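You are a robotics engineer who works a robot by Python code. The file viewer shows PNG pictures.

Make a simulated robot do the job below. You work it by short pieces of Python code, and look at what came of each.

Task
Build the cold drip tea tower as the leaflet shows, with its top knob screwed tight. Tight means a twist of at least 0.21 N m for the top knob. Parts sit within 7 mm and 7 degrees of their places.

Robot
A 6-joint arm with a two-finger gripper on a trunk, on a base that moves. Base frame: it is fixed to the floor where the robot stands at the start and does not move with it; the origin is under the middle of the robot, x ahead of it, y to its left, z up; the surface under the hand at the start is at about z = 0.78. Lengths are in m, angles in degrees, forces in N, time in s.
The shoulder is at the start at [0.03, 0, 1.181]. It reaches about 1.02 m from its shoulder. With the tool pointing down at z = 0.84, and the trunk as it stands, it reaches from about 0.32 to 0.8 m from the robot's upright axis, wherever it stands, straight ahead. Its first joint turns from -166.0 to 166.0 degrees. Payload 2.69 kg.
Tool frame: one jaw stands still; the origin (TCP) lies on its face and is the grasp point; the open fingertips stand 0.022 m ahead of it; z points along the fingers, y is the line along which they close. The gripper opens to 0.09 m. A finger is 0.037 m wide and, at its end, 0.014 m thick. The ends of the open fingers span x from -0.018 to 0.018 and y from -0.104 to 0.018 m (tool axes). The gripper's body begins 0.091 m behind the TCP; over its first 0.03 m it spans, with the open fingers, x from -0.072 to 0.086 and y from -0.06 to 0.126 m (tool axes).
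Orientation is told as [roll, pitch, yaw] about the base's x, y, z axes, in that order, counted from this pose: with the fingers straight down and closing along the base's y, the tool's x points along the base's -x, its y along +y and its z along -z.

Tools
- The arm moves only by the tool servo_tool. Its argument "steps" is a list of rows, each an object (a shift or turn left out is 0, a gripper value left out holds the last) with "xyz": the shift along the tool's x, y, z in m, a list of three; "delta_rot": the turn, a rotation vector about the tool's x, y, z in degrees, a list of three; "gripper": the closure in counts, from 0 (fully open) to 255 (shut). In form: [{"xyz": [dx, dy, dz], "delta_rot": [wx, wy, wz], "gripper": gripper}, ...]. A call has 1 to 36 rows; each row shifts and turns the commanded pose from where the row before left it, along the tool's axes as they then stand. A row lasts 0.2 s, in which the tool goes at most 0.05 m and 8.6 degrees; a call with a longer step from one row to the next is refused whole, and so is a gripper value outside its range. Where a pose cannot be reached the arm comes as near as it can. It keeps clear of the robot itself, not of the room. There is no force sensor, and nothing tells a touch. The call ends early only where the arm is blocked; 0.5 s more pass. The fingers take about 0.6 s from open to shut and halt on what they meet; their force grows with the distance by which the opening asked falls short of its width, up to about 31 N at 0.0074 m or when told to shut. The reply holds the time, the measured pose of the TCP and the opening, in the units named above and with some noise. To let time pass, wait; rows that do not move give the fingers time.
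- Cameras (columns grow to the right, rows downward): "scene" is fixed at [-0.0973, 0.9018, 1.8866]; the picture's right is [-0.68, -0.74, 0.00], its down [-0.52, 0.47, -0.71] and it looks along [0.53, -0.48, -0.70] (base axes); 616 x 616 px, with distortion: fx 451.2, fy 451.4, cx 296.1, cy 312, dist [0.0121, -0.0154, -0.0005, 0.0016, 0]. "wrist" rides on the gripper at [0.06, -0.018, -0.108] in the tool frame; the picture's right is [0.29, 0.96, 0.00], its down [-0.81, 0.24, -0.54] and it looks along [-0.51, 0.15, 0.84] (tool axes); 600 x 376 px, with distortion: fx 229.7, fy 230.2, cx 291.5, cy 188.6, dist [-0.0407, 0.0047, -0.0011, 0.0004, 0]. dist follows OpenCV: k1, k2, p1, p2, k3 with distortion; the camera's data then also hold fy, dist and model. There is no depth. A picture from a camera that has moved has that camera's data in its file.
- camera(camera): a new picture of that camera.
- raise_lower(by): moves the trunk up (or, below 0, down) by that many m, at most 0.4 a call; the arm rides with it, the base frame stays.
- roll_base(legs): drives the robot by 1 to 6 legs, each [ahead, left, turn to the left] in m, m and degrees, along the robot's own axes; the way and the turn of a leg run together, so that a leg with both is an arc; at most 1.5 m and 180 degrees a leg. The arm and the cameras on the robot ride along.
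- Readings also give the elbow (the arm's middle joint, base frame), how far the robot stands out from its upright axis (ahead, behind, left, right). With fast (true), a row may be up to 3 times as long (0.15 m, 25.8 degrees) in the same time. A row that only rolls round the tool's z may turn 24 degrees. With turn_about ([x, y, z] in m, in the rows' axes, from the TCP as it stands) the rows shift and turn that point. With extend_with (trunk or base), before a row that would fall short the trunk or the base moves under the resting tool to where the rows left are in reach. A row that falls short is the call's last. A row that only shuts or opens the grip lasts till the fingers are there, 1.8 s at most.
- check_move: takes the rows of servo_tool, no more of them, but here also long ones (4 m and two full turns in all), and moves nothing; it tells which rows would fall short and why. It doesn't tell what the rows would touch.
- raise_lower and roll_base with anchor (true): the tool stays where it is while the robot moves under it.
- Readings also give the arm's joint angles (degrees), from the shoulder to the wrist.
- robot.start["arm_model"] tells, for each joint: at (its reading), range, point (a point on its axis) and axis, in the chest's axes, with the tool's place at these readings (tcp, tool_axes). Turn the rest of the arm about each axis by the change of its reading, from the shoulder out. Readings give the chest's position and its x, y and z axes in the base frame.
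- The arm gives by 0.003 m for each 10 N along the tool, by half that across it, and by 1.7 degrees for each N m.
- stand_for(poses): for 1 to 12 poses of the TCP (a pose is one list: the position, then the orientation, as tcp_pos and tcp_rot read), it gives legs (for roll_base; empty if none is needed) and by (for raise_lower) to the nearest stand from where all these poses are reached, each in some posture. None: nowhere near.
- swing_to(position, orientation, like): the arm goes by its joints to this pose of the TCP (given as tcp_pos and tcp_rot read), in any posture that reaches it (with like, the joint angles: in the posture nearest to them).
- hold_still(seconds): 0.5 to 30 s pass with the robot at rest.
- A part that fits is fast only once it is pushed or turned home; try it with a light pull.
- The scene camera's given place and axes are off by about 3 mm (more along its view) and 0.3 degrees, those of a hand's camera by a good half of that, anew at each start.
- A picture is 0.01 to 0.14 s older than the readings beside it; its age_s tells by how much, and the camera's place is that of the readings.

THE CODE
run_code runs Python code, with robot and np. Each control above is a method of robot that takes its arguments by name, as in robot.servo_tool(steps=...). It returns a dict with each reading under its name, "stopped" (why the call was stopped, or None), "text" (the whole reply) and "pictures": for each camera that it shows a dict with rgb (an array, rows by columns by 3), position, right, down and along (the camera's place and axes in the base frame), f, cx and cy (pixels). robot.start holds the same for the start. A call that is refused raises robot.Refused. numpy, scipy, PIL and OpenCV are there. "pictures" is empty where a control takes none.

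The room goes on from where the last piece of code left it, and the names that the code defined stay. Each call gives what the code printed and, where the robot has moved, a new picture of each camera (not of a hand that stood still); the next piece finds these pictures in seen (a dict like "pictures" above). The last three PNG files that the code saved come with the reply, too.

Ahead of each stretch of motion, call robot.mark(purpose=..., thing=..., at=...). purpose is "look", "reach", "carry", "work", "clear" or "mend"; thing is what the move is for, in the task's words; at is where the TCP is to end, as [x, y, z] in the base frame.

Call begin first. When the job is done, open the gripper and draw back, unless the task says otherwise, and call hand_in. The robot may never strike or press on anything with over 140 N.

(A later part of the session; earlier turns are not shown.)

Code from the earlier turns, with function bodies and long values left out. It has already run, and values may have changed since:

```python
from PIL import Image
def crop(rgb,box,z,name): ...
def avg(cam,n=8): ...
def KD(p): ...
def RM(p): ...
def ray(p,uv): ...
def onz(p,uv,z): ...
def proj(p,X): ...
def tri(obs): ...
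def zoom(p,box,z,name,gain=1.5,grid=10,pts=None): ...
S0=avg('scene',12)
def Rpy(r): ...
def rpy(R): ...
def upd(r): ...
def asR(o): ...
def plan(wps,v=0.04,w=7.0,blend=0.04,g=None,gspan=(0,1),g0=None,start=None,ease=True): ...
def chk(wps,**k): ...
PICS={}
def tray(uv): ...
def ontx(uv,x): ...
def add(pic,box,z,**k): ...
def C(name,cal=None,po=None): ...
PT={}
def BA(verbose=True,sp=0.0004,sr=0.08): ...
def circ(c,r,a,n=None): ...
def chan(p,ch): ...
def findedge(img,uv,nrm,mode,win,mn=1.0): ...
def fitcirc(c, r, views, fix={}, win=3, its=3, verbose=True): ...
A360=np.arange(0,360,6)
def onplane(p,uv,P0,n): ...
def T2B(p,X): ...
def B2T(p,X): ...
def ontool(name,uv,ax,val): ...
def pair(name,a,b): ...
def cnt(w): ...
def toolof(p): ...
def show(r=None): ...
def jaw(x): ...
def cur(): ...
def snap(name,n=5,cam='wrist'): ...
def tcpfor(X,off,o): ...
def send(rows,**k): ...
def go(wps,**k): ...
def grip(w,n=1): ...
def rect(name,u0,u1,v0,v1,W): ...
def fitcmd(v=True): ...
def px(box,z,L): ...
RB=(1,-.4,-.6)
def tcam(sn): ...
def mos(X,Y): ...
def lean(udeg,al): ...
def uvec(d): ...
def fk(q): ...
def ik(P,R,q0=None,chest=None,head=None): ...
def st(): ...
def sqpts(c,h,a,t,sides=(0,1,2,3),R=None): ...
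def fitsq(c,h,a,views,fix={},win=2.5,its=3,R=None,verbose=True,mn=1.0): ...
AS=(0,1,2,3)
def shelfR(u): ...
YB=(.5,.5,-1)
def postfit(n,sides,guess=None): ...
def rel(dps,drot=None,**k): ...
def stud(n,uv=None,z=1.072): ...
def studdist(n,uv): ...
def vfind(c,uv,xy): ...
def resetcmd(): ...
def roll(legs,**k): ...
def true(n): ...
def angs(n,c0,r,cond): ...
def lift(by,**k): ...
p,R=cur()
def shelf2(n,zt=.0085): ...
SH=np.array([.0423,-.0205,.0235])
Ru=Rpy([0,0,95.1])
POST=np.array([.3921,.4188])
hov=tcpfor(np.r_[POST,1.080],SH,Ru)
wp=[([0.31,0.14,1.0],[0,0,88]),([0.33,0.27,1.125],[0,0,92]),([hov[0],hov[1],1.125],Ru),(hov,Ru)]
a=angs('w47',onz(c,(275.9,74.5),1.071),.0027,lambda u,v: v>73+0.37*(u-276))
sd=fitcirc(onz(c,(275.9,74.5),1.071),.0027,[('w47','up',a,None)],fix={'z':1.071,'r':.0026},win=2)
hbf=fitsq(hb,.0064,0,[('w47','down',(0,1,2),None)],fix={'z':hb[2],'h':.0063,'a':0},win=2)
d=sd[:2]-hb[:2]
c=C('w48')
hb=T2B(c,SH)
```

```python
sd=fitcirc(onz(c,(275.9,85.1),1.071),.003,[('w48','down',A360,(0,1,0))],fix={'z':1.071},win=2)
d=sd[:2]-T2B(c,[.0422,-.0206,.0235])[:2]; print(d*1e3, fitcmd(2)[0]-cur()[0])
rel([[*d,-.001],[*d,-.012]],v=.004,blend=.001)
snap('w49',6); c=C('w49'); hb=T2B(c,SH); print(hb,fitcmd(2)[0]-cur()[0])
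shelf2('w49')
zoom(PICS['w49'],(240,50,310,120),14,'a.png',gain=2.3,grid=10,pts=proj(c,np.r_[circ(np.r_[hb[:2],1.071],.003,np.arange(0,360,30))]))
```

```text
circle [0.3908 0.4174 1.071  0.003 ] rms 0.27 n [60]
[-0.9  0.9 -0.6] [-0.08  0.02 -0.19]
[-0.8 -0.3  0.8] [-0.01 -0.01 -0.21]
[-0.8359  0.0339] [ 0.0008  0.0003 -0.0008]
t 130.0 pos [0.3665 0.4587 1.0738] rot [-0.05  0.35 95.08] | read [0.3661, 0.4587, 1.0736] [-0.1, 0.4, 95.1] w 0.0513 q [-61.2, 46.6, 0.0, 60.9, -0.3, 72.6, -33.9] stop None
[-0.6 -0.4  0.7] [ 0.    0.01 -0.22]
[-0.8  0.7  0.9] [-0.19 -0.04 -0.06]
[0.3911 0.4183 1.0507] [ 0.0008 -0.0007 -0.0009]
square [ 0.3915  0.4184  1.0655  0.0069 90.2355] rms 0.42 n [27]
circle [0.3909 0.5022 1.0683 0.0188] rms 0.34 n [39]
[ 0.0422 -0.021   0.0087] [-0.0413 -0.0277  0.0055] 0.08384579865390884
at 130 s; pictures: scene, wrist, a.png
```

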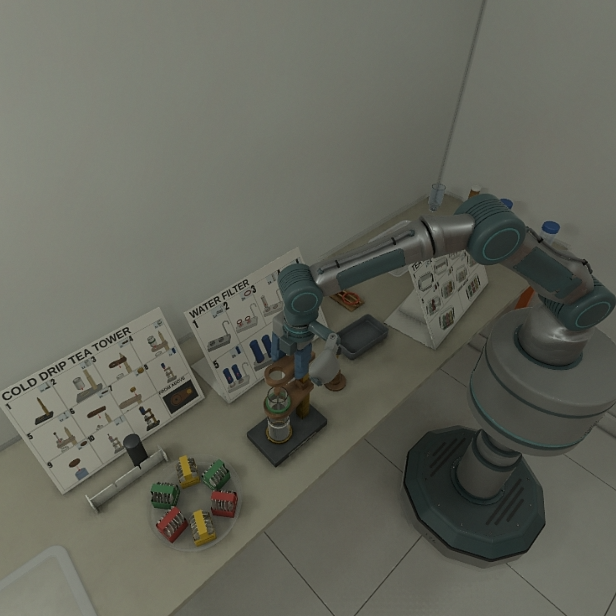

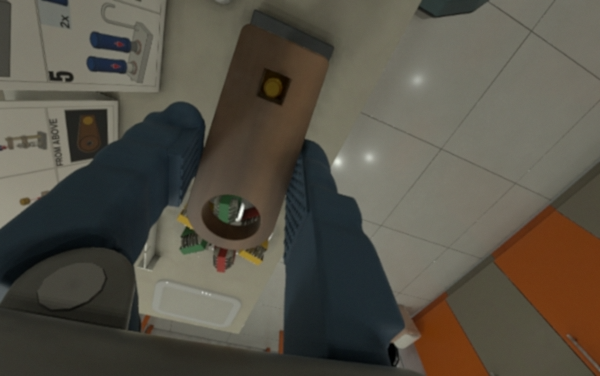

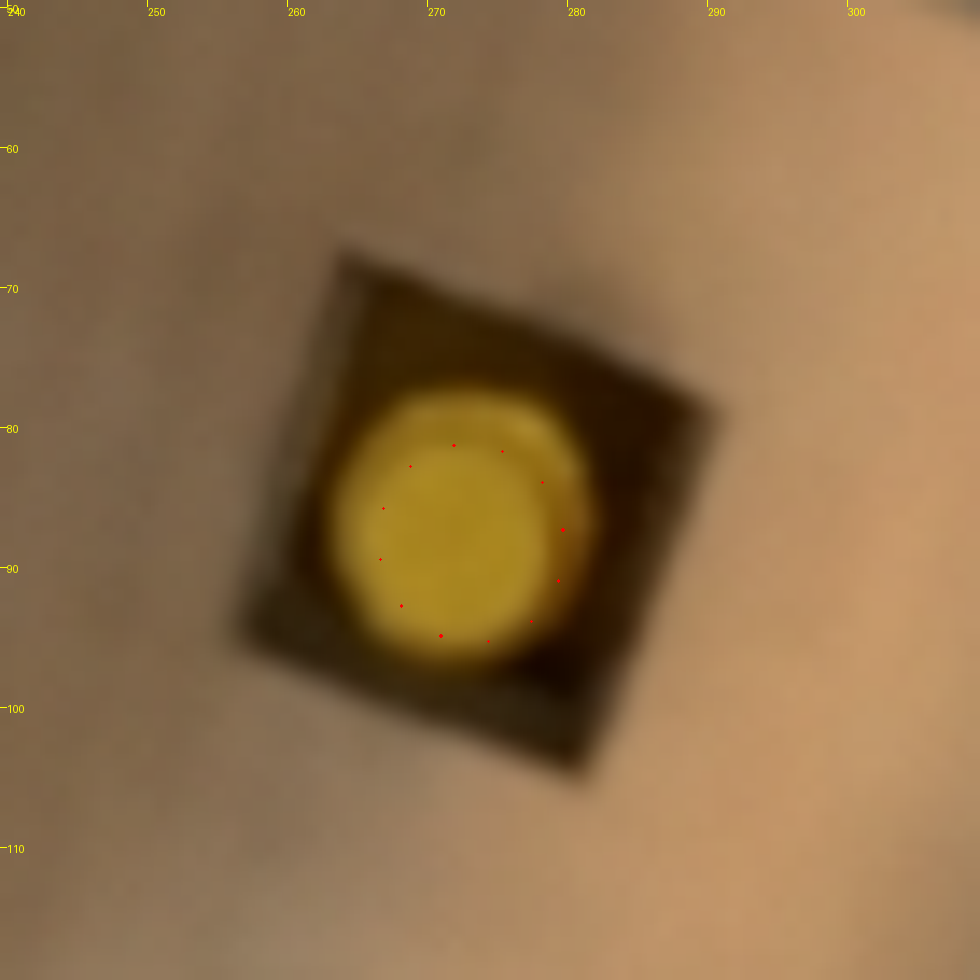

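```python
rel([[.0005,0,-.0095]],v=.004)
snap('w50',6); c=C('w50'); hb=T2B(c,SH); print(hb,fitcmd(2)[0]-cur()[0])
shelf2('w50')
sd=fitcirc(np.r_[hb[:2],1.071],.003,[('w50','down',np.arange(0,200,6),(0,1,0))],fix={'r':.003},win=2); print(sd[2]-c['tp'][2])
zoom(PICS['w50'],(150,20,380,280),4,'a.png',gain=2.2,grid=10)
zoom(PICS['w50'],(240,50,310,120),14,'b.png',gain=2.3,grid=10,pts=proj(c,np.r_[circ(np.r_[hb[:2],1.071],.003,np.arange(0,360,30))]))
```

```text
t 131.1 pos [0.3677 0.4582 1.0639] rot [-0.04  0.26 94.9 ] | read [0.3677, 0.458, 1.0642] [0.0, 0.3, 94.9] w 0.0513 q [-61.1, 47.1, 0.0, 61.3, -0.2, 71.7, -33.8] stop None
[-0.8  0.7  0.8] [-0.19 -0.03 -0.04]
[-0.2  0.1  0.4] [-0.11 -0.   -0.22]
[0.3917 0.4178 1.0403] [ 0.0002 -0.0001 -0.0004]
square [ 0.4344  0.3775  1.0551  0.0489 90.295 ] rms 0.00 n [2]
circle [0.3914 0.5023 1.0575 0.0188] rms 0.43 n [41]
[ 0.0862 -0.0597  0.0089] [-0.0418 -0.0275  0.006 ] 0.13199912110211903
circle [0.3922 0.4154 1.0815 0.003 ] rms 0.49 n [30]
0.01790340218274289
at 131 s; pictures: scene, wrist, a.png, b.png
```

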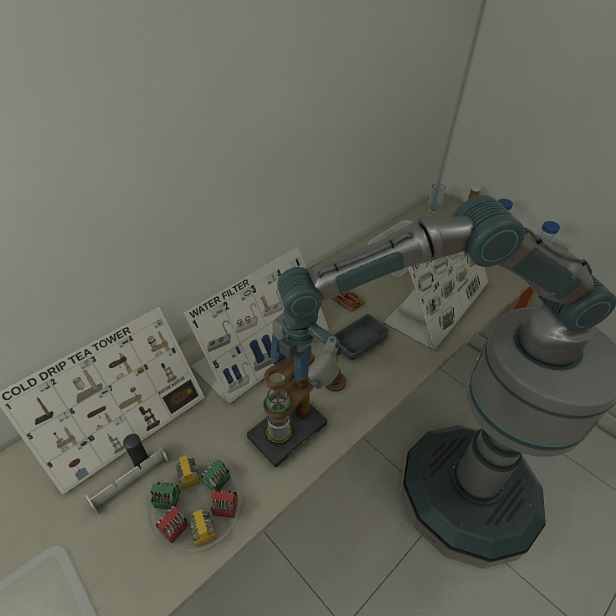

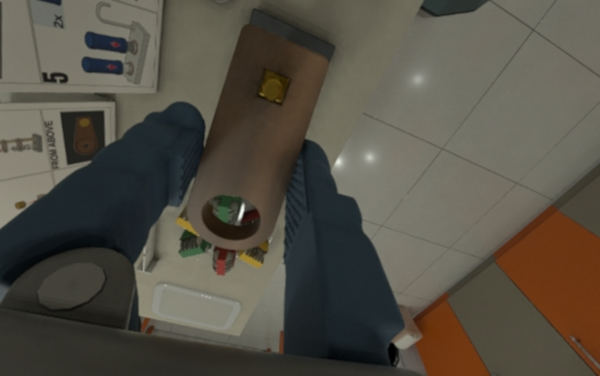

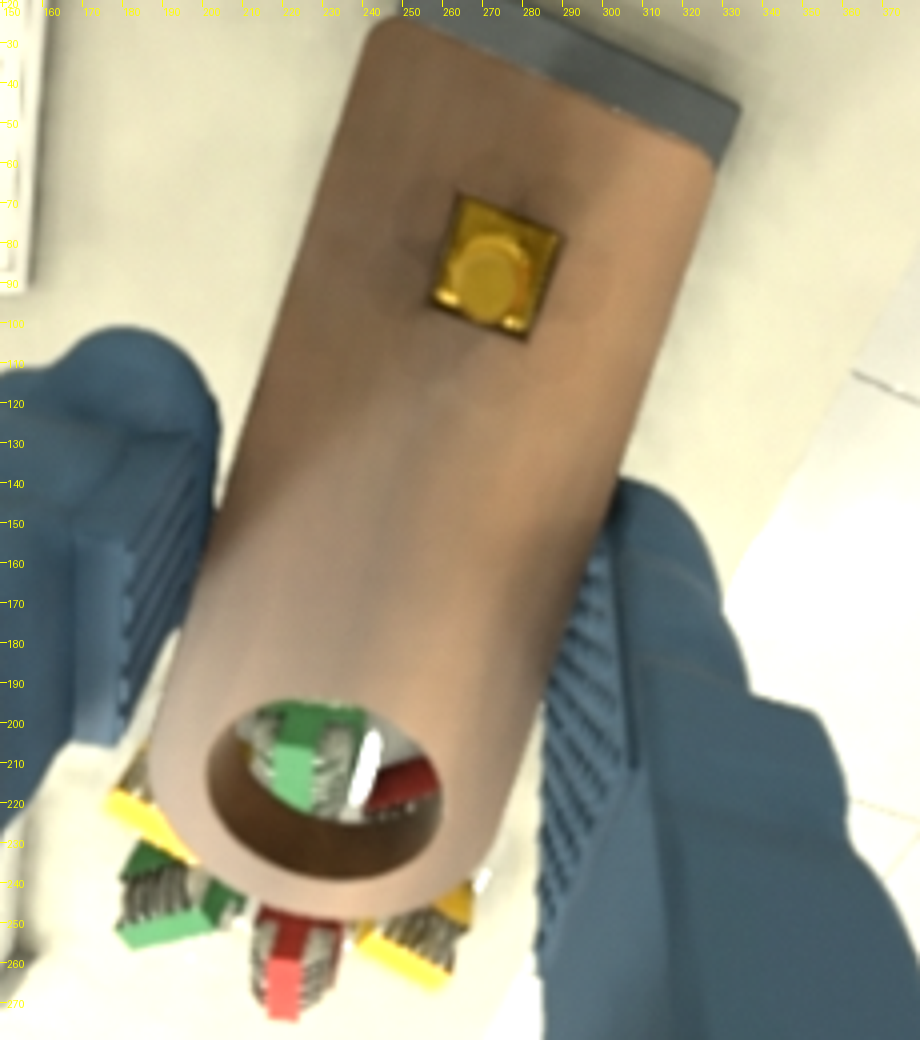

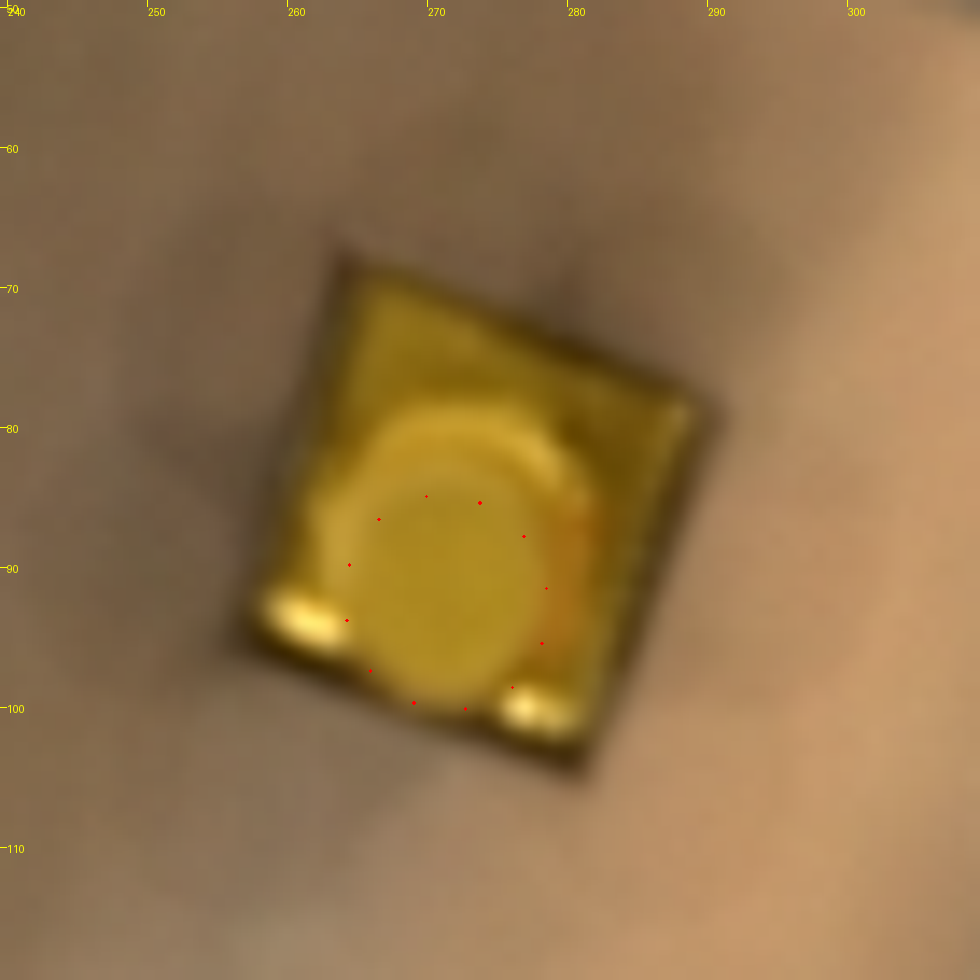

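```python
robot.mark(purpose='clear',thing='upper shelf',at=[0.365,0.45,1.15])
grip(0.064)
p,R=cur()
go([(p+R@[0,.003,-.02],R),(p+R@[0,.004,-.085],R)],v=.035,blend=.01)
snap('w51',6); snap('s51',6,'scene')
zoom(PICS['w51'],(200,20,340,200),6,'a.png',gain=2,grid=10)
zoom(PICS['w1'],(20,0,280,160),5.5,'b.png',gain=2,grid=10)
M=Image.new('RGB',(1400,700))
M.paste(zoom(PICS['w14'],(180,240,300,350),6,'t.png',gain=2.2),(0,0)); M.paste(zoom(PICS['w29'],(215,280,325,370),6,'t.png',gain=3),(730,0)); M.save('c.png')
```

```text
t 132.1 pos [0.3662 0.4576 1.0642] rot [ 0.    0.36 95.01] | read [0.3669, 0.4581, 1.0637] [0.0, 0.4, 95.0] w 0.0645 q [-61.1, 47.0, 0.0, 61.4, -0.2, 71.7, -33.8] stop None
t 133.6 pos [0.364  0.4582 1.1485] rot [ 0.    0.39 95.  ] | read [0.3641, 0.4579, 1.148] [0.0, 0.4, 95.0] w 0.0645 q [-61.4, 44.6, 0.0, 52.8, -0.2, 82.6, -33.6] stop None
at 134 s; pictures: scene, wrist, b.png, t.png, c.png
```

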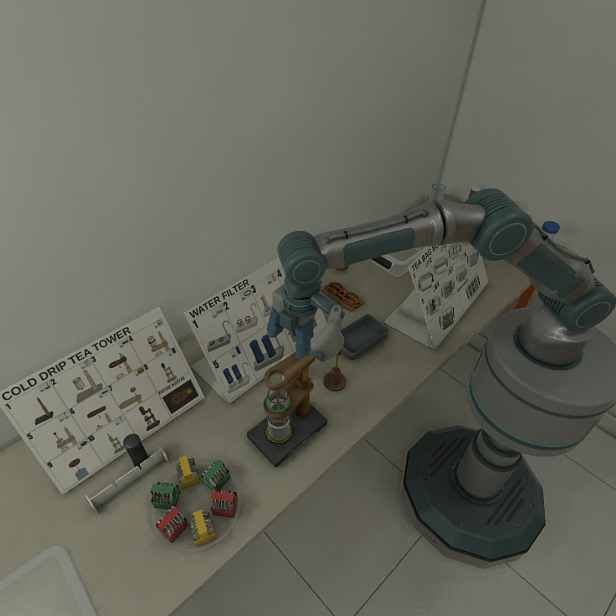

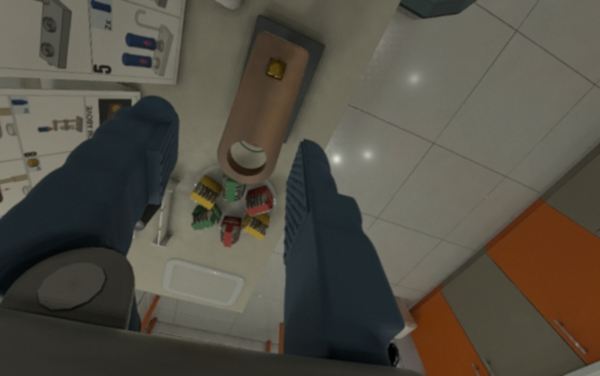

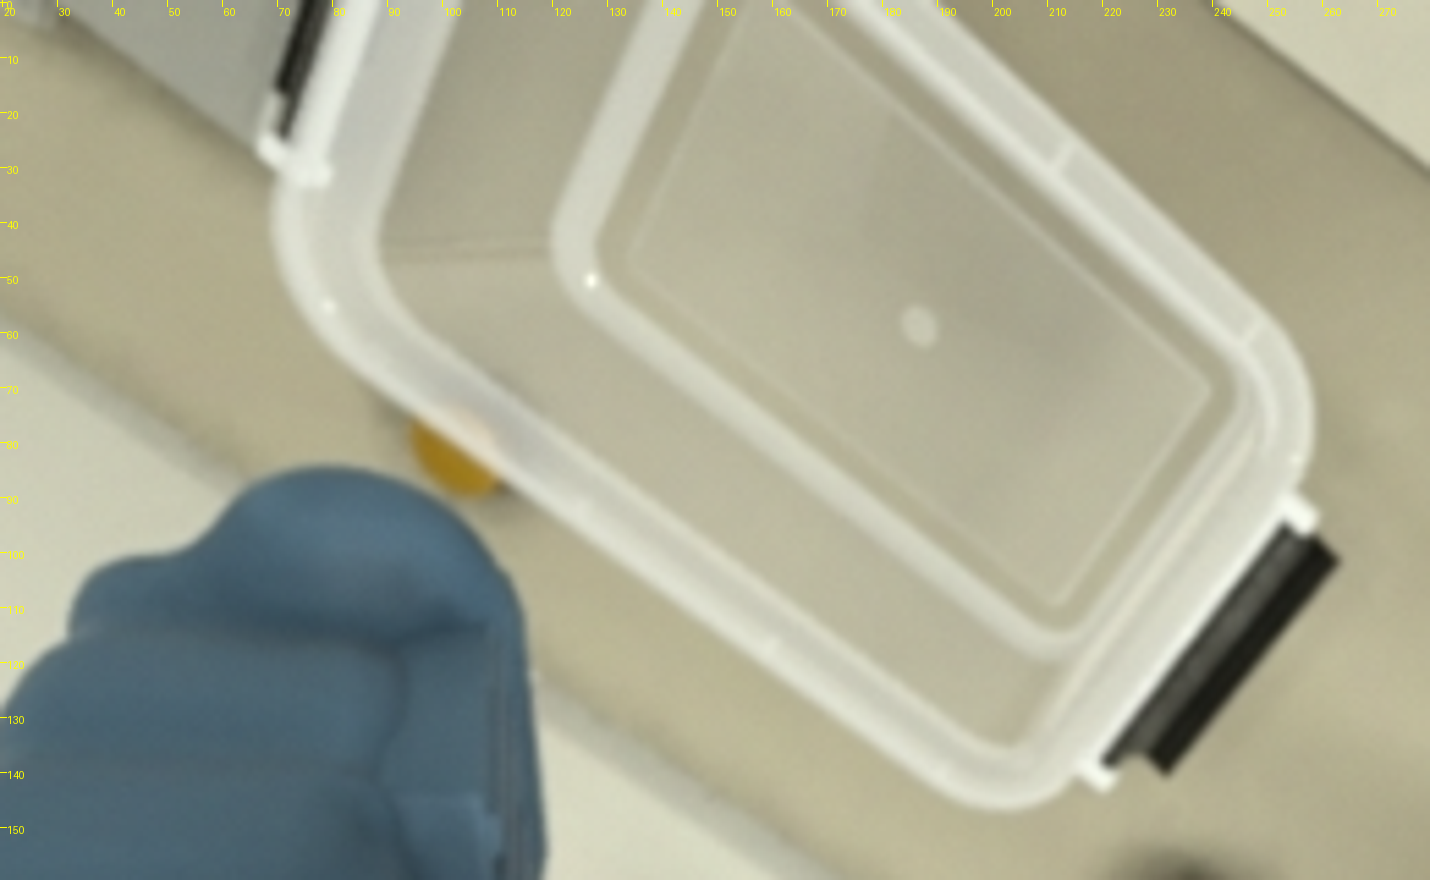

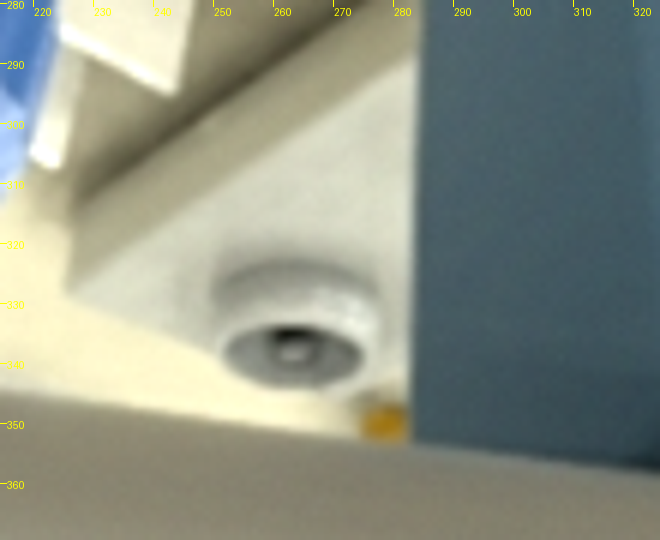

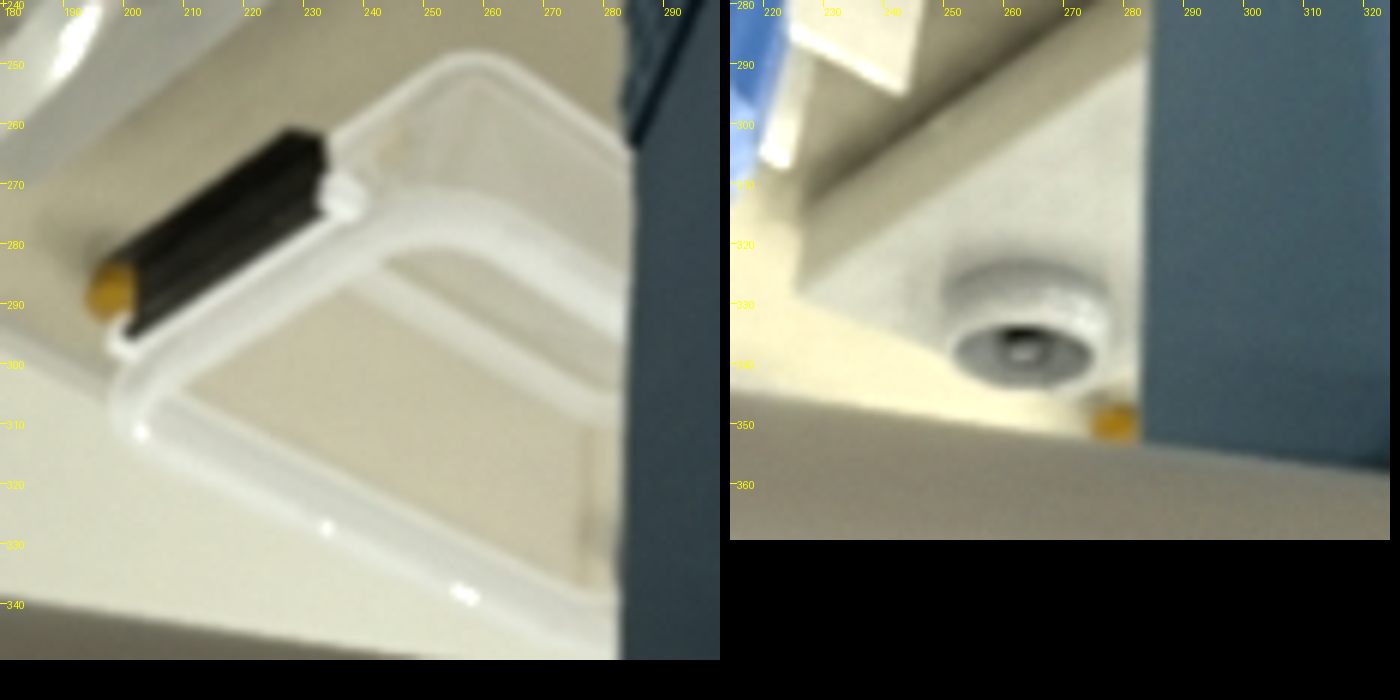

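```python
KN,e=tri([(C('w1'),px((20,0),5.5,(458,452))),(C('w26'),px((0,0),2.4,(671,797))),(C('w14'),px((180,240),6,(113,290)))]); print('knob',KN,e)
L1,e=tri([(C('w1'),px((20,0),5.5,(268,148))),(C('w14'),px((180,240),6,(120,343)))]); print('latch far',L1,e)
L2,e=tri([(C('w1'),px((20,0),5.5,(1100,780))),(C('s0'),px((290,240),11,(882,112)))]); print('latch 2',L2,e)
for z in(.85,.86): print(z,'far rim',onz(C('w1'),px((20,0),5.5,[(350,372),(600,552),(940,790)]),z)[:,:2].tolist())
TK,e=tri([(C('w26'),px((0,0),2.4,(411,672))),(C('s0'),px((410,170),8,(183,318)))]); print('tank foot',TK,e)
print('tank top',vfind(C('s0'),px((410,170),8,(231,137)),TK[:2]))
c=C('w51'); hs=fitcirc([.392,.503,1.057],.0188,[('w51','up',np.arange(0,360,6),RB),('s51','up',A360,RB)],fix={'r':.0188})
zoom(PICS['w26'],(125,255,205,345),10,'a.png',gain=2,grid=10)
zoom(PICS['s51'],(255,335,335,430),10,'b.png',gain=2,grid=10)
zoom(PICS['w51'],(200,20,340,200),6,'c.png',gain=2,grid=10)
```

```text
knob [ 0.7929 -0.4651  0.7911] [array([-1. , -0.3]), array([-1.2,  0.3]), array([ 2. , -0.3])]
latch far [ 0.7075 -0.4949  0.8629] [array([-0.8,  0.1]), array([ 0.5, -0.3])]
latch 2 [ 0.7089 -0.2291  0.8634] [array([ 0.2, -0.3]), array([-0.1, -0.1])]
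0.85 far rim [[0.7558119522347437, -0.4671779820827605], [0.7565551096691299, -0.3891048994848741], [0.7559173263837683, -0.2685012827132406]]
0.86 far rim [[0.7498192876189571, -0.4614215898513585], [0.7505442534500198, -0.3852596427452699], [0.7499220823351039, -0.2676082579693755]]
tank foot [ 0.7769 -0.7531  0.7856] [array([ 1., -1.]), array([-0.1, -0.5])]
tank top [ 0.775  -0.7542  0.8952]
circle [0.3925 0.5038 1.0529 0.0188] rms 0.41 n [48, 38]
at 134 s; pictures: a.png, b.png, c.png
```

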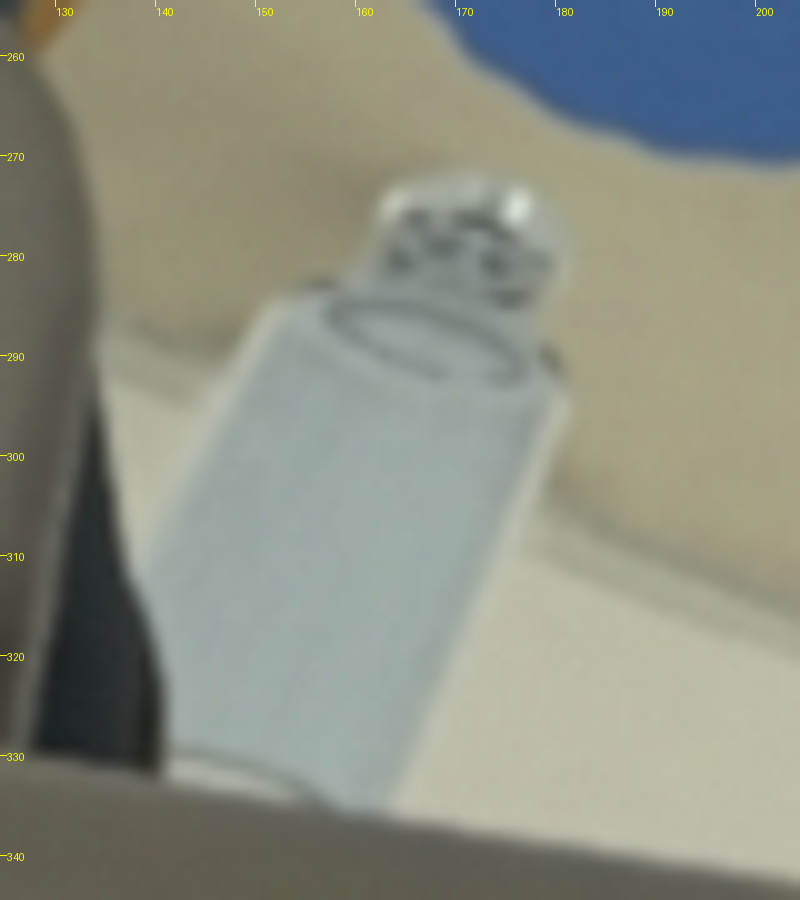

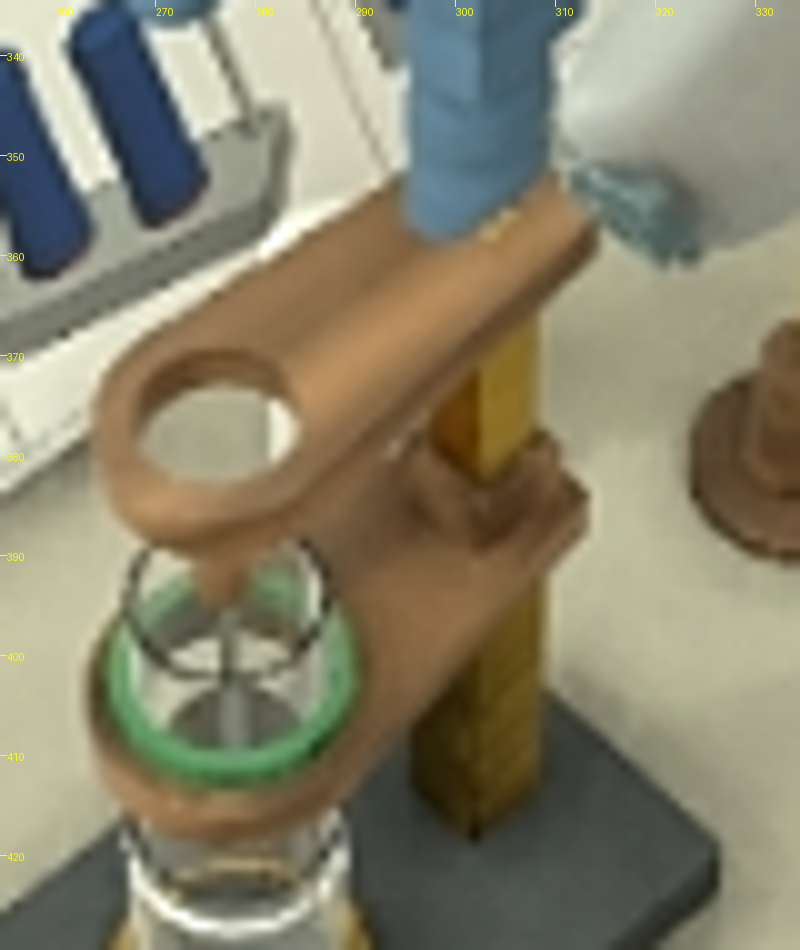

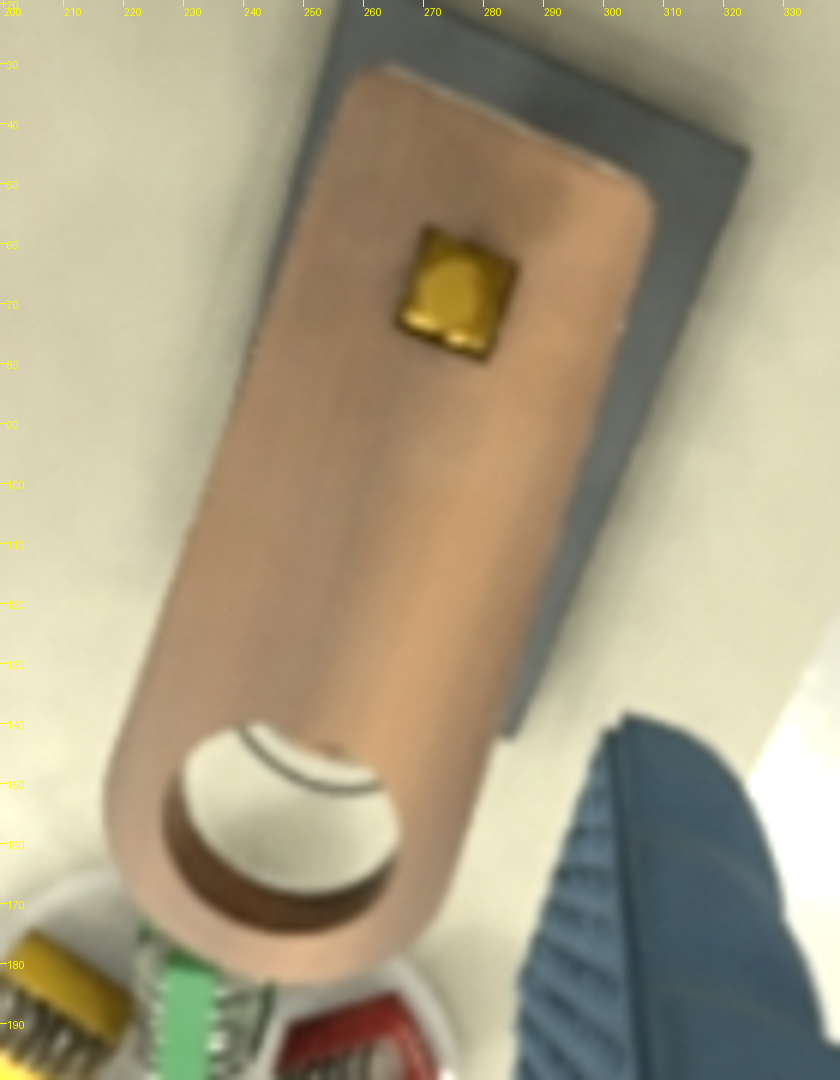

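```python
zoom(S0,(430,300,616,500),5,'a.png',gain=1.6,grid=10,pts=proj(C('s0'),np.concatenate([circ([0,0,z],r,np.arange(0,360,5)) for z,r in((.78,.2),(.9,.2))])))
for uv in[(446,405),(450,380),(455,440)]:
    d=ray(C('s0'),uv); o=C('s0')['position']; n=np.cross(d,[0,0,1]); n/=np.linalg.norm(n); print(uv,abs(o@n),vfind(C('s0'),uv,[0,0]))
Rk=Rpy([0,0,22]); Gk=np.array([.793,-.465,.804])+Rk@[0,.016,0]; print(Gk)
for bx in(0,.02):
  for cz in(1.137,1.10):
    q,ok,pts=ik(Gk,Rk,[0,70,0,40,0,60,-20],chest=[bx,-.42,cz],head=0); print(bx,cz,q,ok,pts[3])
print(robot.stand_for(poses=[[*Gk,0,0,22]])['text'])
```

```text
(446, 405) 0.16198631796010093 [0.1554 0.0458 0.7306]
(450, 380) 0.17770676466892454 [0.1695 0.0533 0.8475]
(455, 440) 0.09730896328753116 [0.0951 0.0207 0.5734]
[ 0.787  -0.4502  0.804 ]
0 1.137 [  2.4  79.8   0.   36.3   0.1  63.9 -24.4] True [ 0.4337 -0.4353  1.1711]
0 1.1 [  2.4  75.9   0.   38.8   0.1  65.4 -24.4] True [ 0.4305 -0.4351  1.1618]
0.02 1.137 [  2.5  74.7   0.   47.5   0.1  57.9 -24.5] True [ 0.4491 -0.4355  1.2072]
0.02 1.1 [  2.5  71.    0.   49.2   0.1  59.8 -24.5] True [ 0.4438 -0.4353  1.1959]
legs: [[0.15, -0.3, 0.0]]
by: 0.1
at 134 s; pictures: scene, wrist, a.png
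```

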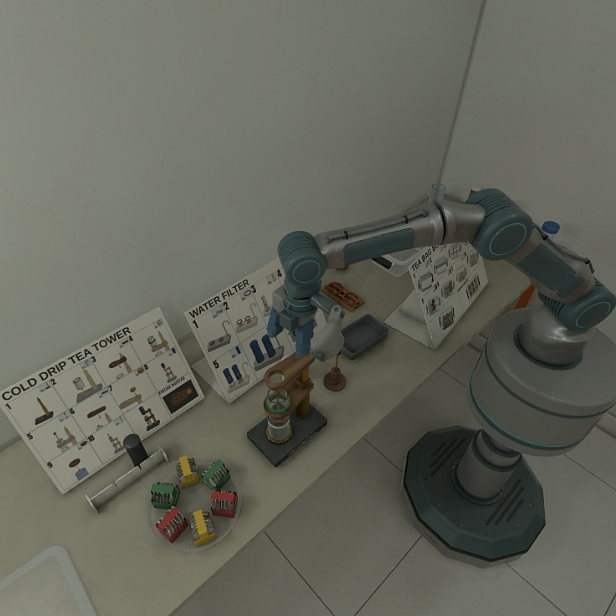

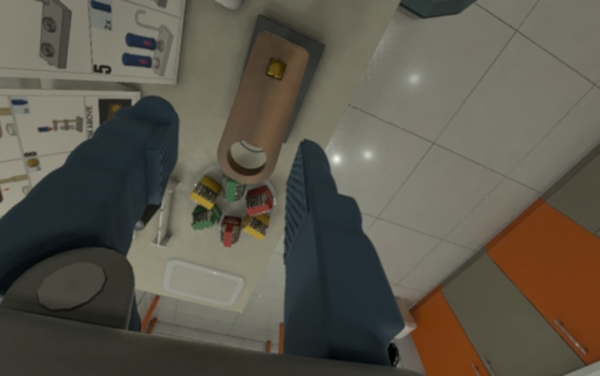

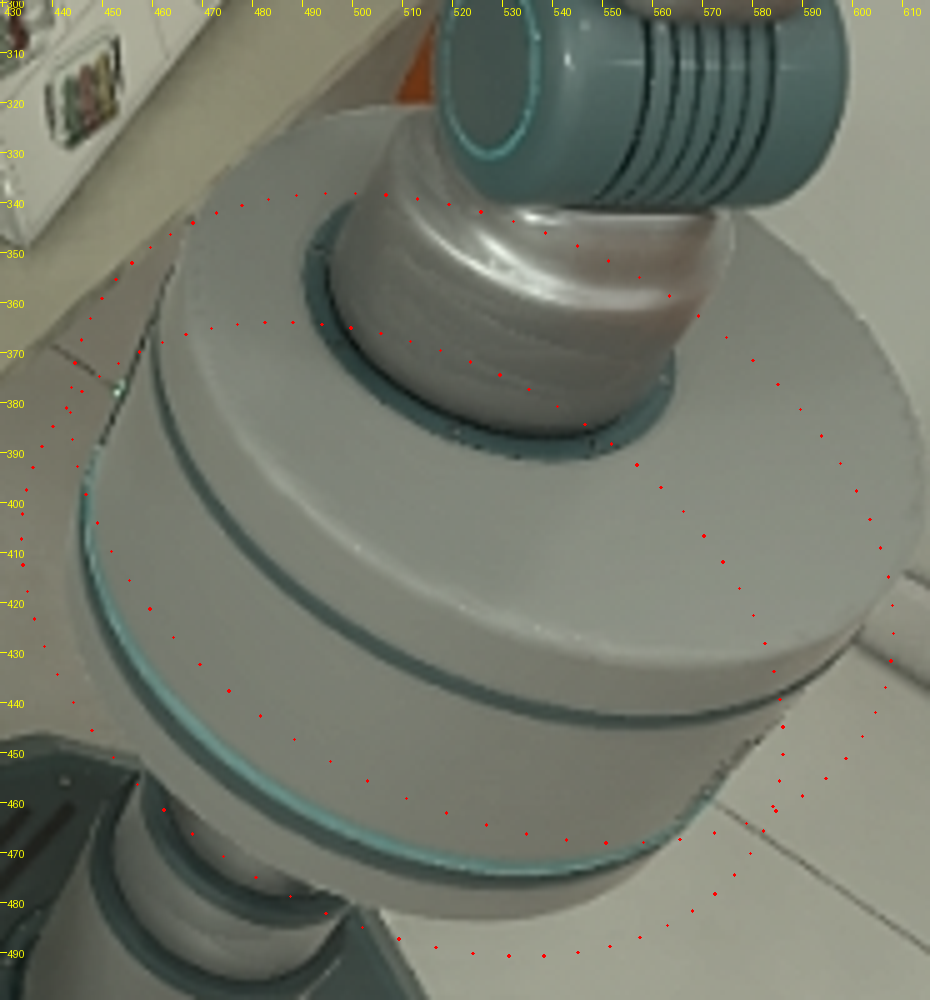

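```python
robot.mark(purpose='reach',thing='top knob',at=Gk.tolist())
roll([[0.03,-0.27,0]])
wp=[([0.55,-0.10,1.15],[0,0,65]),([0.72,-0.40,1.09],[0,0,30]),(Gk+[-.008,0,.18],Rk),(Gk+[-.002,0,.10],Rk)]
chk(wp,v=.045)
go(wp,v=.045,g=cnt(.044))
snap('w52',6)
zoom(PICS['w52'],(0,0,600,376),2.4,'a.png',gain=2,grid=50)
zoom(PICS['w52'],(235,80,305,150),13,'b.png',gain=2,grid=10)
```

```text
t 135.9 pos [0.3955 0.1841 1.15  ] rot [ 0.07  0.29 94.6 ] | read [0.3962, 0.1844, 1.1489] [0.0, 0.3, 94.6] w 0.0645 q [-61.4, 44.6, 0.0, 52.9, -0.2, 82.7, -33.6] stop None
base [0.0257, -0.4218, -0.3] [0.0313, -0.4167, 1.1383] [1.0, -0.007, -0.0021]
22 every row is in reach
t 141.4 pos [ 0.7874 -0.4487  0.9033] rot [ 0.12 -0.22 22.09] | read [0.7883, -0.4489, 0.9026] [0.2, -0.2, 22.1] w 0.0446 q [1.9, 62.2, 0.0, 56.8, 0.2, 60.6, -24.5] stop None
at 141 s; pictures: scene, wrist, a.png, b.png
```

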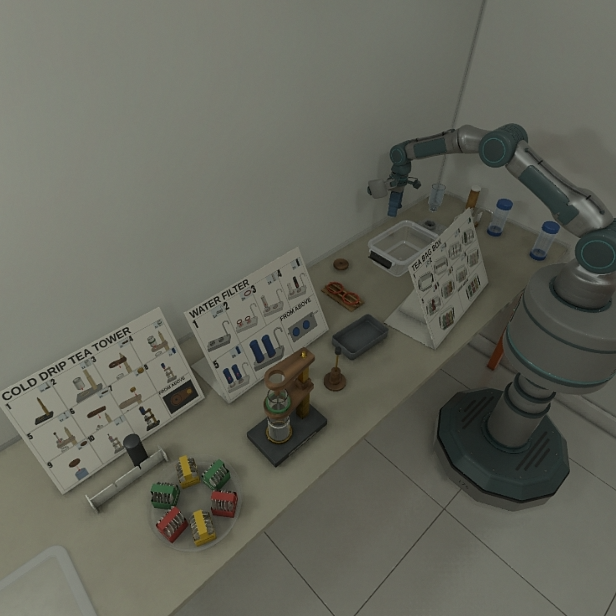

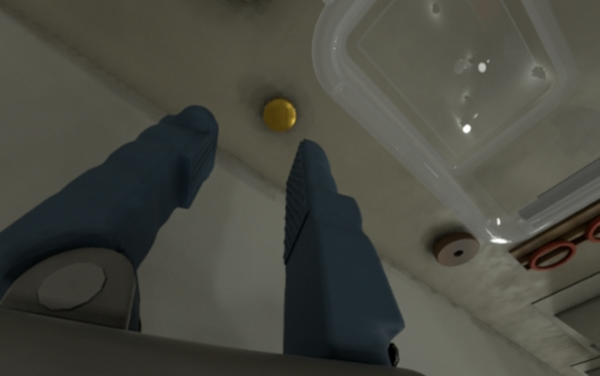

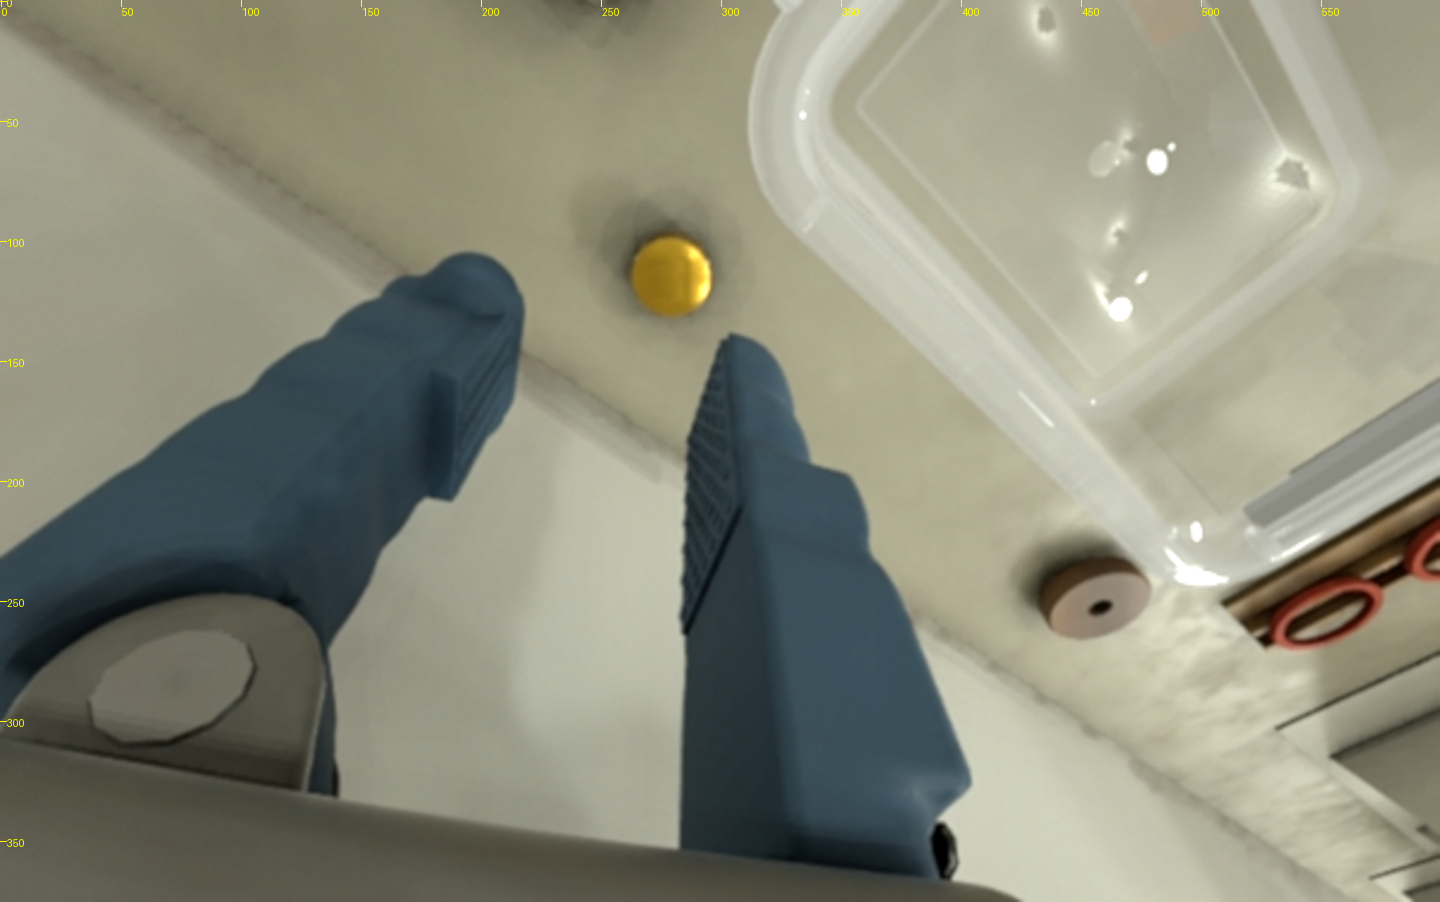

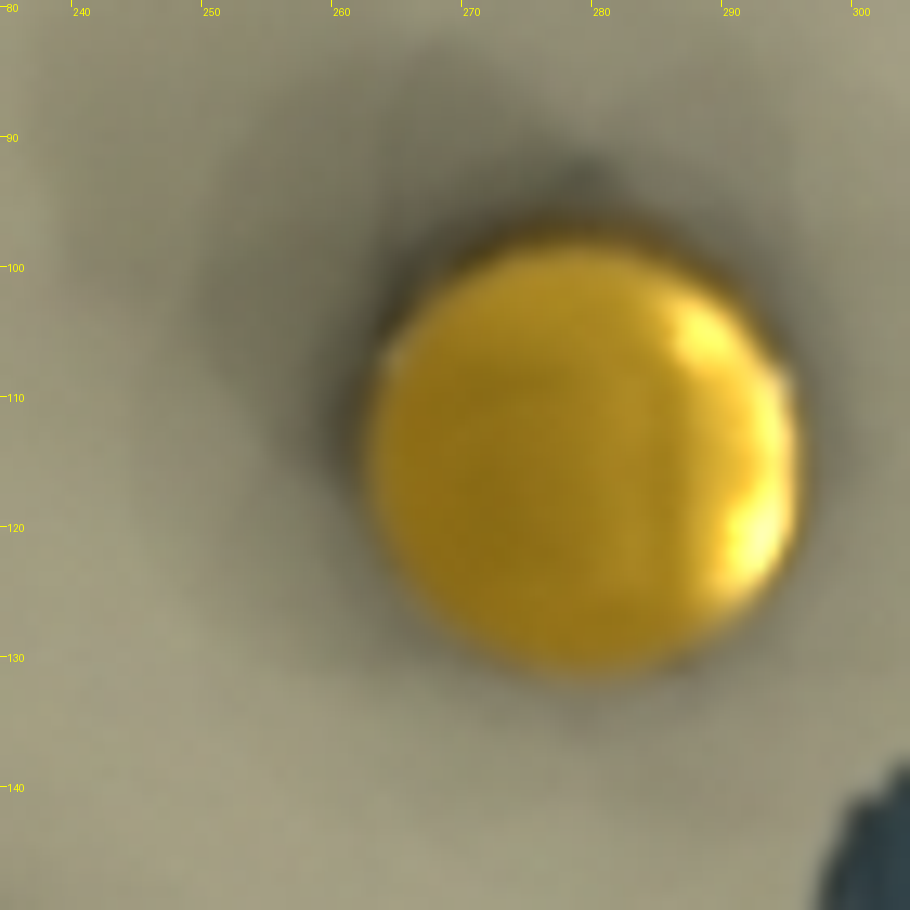

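```python
c=C('w52')
kn=fitcirc(onz(c,(279.3,114.5),.793),.015,[('w52','down',A360,YB)],fix={'z':.793})
print(B2T(c,kn[:3]))
print('rim',onz(c,px((0,0),2.4,[(750,140),(810,248),(1100,515)]),.865))
print('wall',onz(c,px((0,0),2.4,[(100,68),(600,388),(1100,735)]),.781))
print('lid',onz(c,px((0,0),2.4,(1100,607)),.799),PT['lid'])
M=Image.new('RGB',(1400,600))
for i,(n,uv) in enumerate([('w14',(198,288)),('w26',(279,332)),('w1',(103,82))]):
    b=(uv[0]-14,uv[1]-14,uv[0]+14,uv[1]+14); M.paste(zoom(PICS[n],b,16,'t.png',gain=2.4,grid=5,pts=proj(C(n),np.concatenate([circ(np.r_[kn[:2],z],.0148,np.arange(0,360,15)) for z in(.781,.801)]))),(460*i,0))
M.save('a.png')
```

```text
circle [ 0.7895 -0.4599  0.793   0.0153] rms 0.10 n [60]
[ 0.0018 -0.0118  0.111 ]
rim [[ 0.7345 -0.4744  0.865 ]
 [ 0.7432 -0.4462  0.865 ]
 [ 0.7425 -0.3038  0.865 ]]
wall [[ 0.8592 -0.6654  0.781 ]
 [ 0.8535 -0.4539  0.781 ]
 [ 0.8623  0.0136  0.781 ]]
lid [ 0.7817 -0.1557  0.799 ] [ 0.781  -0.155   0.7997]
at 141 s; pictures: t.png, a.png
```

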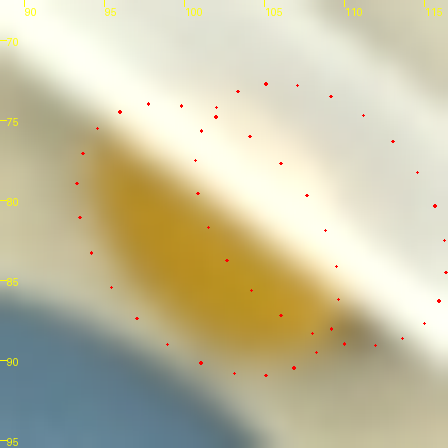

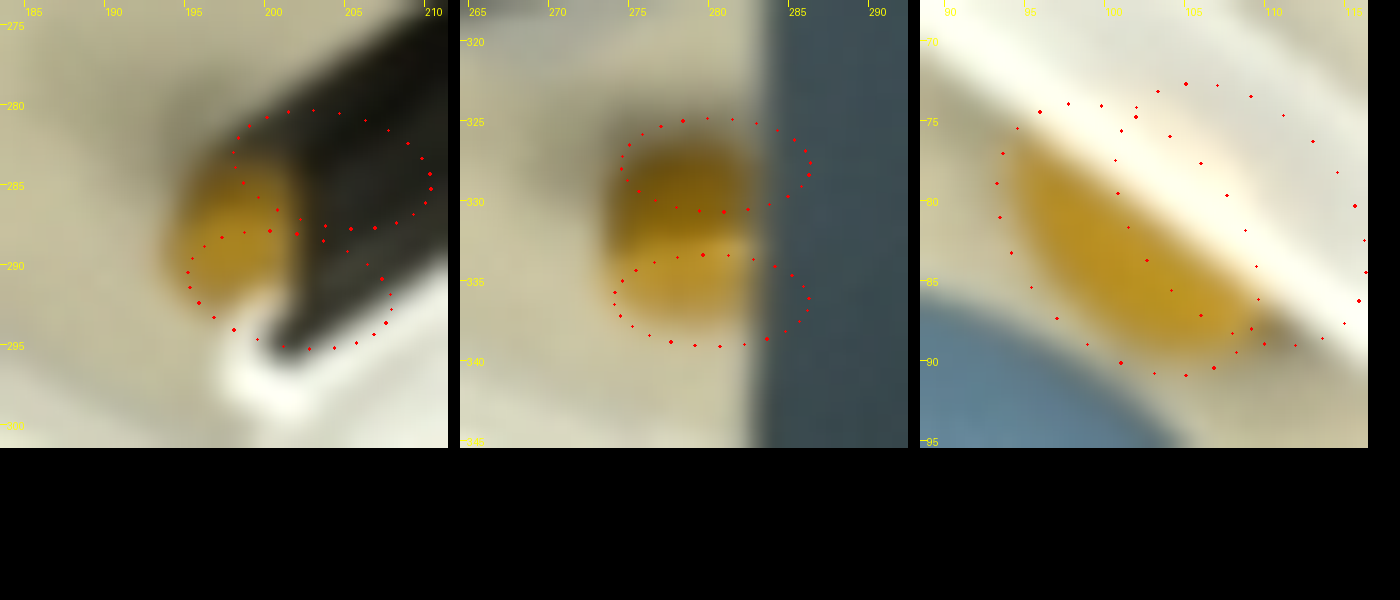

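```python
for uv in[(330,170),(338,193),(356,198),(362,228),(385,280),(404,325)]: print(uv,ontool('w52',uv,0,.018),ontool('w52',uv,0,.012))
dl=B2T(c,kn[:3])-np.array([0,-.0158,.8045-.793]); print(dl)
d=c['tR']@dl
rel([d*[1,1,.3],d*[1,1,.7]],v=.025,blend=.01)
snap('w53',4); c=C('w53')
kn2=fitcirc(kn[:3],.0153,[('w53','down',np.arange(-150,60,6),YB)],fix={'z':.794}); print(B2T(c,kn2[:3]))
zoom(PICS['w53'],(190,60,400,260),5,'a.png',gain=2.2,grid=10)
```

```text
(330, 170) [ 0.018   0.0144 -0.0123] [0.012  0.0187 0.0008]
(338, 193) [ 0.018   0.0149 -0.0314] [ 0.012   0.0194 -0.021 ]
(356, 198) [ 0.018   0.0228 -0.0317] [ 0.012   0.0283 -0.0213]
(362, 228) [ 0.018   0.0203 -0.0503] [ 0.012   0.0254 -0.0424]
(385, 280) [ 0.018   0.0215 -0.0702] [ 0.012   0.0269 -0.0651]
(404, 325) [ 0.018  0.022 -0.082] [ 0.012   0.0275 -0.0784]
[0.0018 0.004  0.0995]
t 143.0 pos [ 0.7833 -0.4467  0.8347] rot [ 0.18 -0.24 22.08] | read [0.7838, -0.4465, 0.8337] [0.2, -0.2, 22.1] w 0.0446 q [1.7, 67.5, 0.0, 57.1, 0.2, 55.0, -24.3] stop None
circle [ 0.7898 -0.4605  0.794   0.0154] rms 0.10 n [35]
[-0.0012 -0.0155  0.0417]
at 143 s; pictures: scene, wrist, a.png
```

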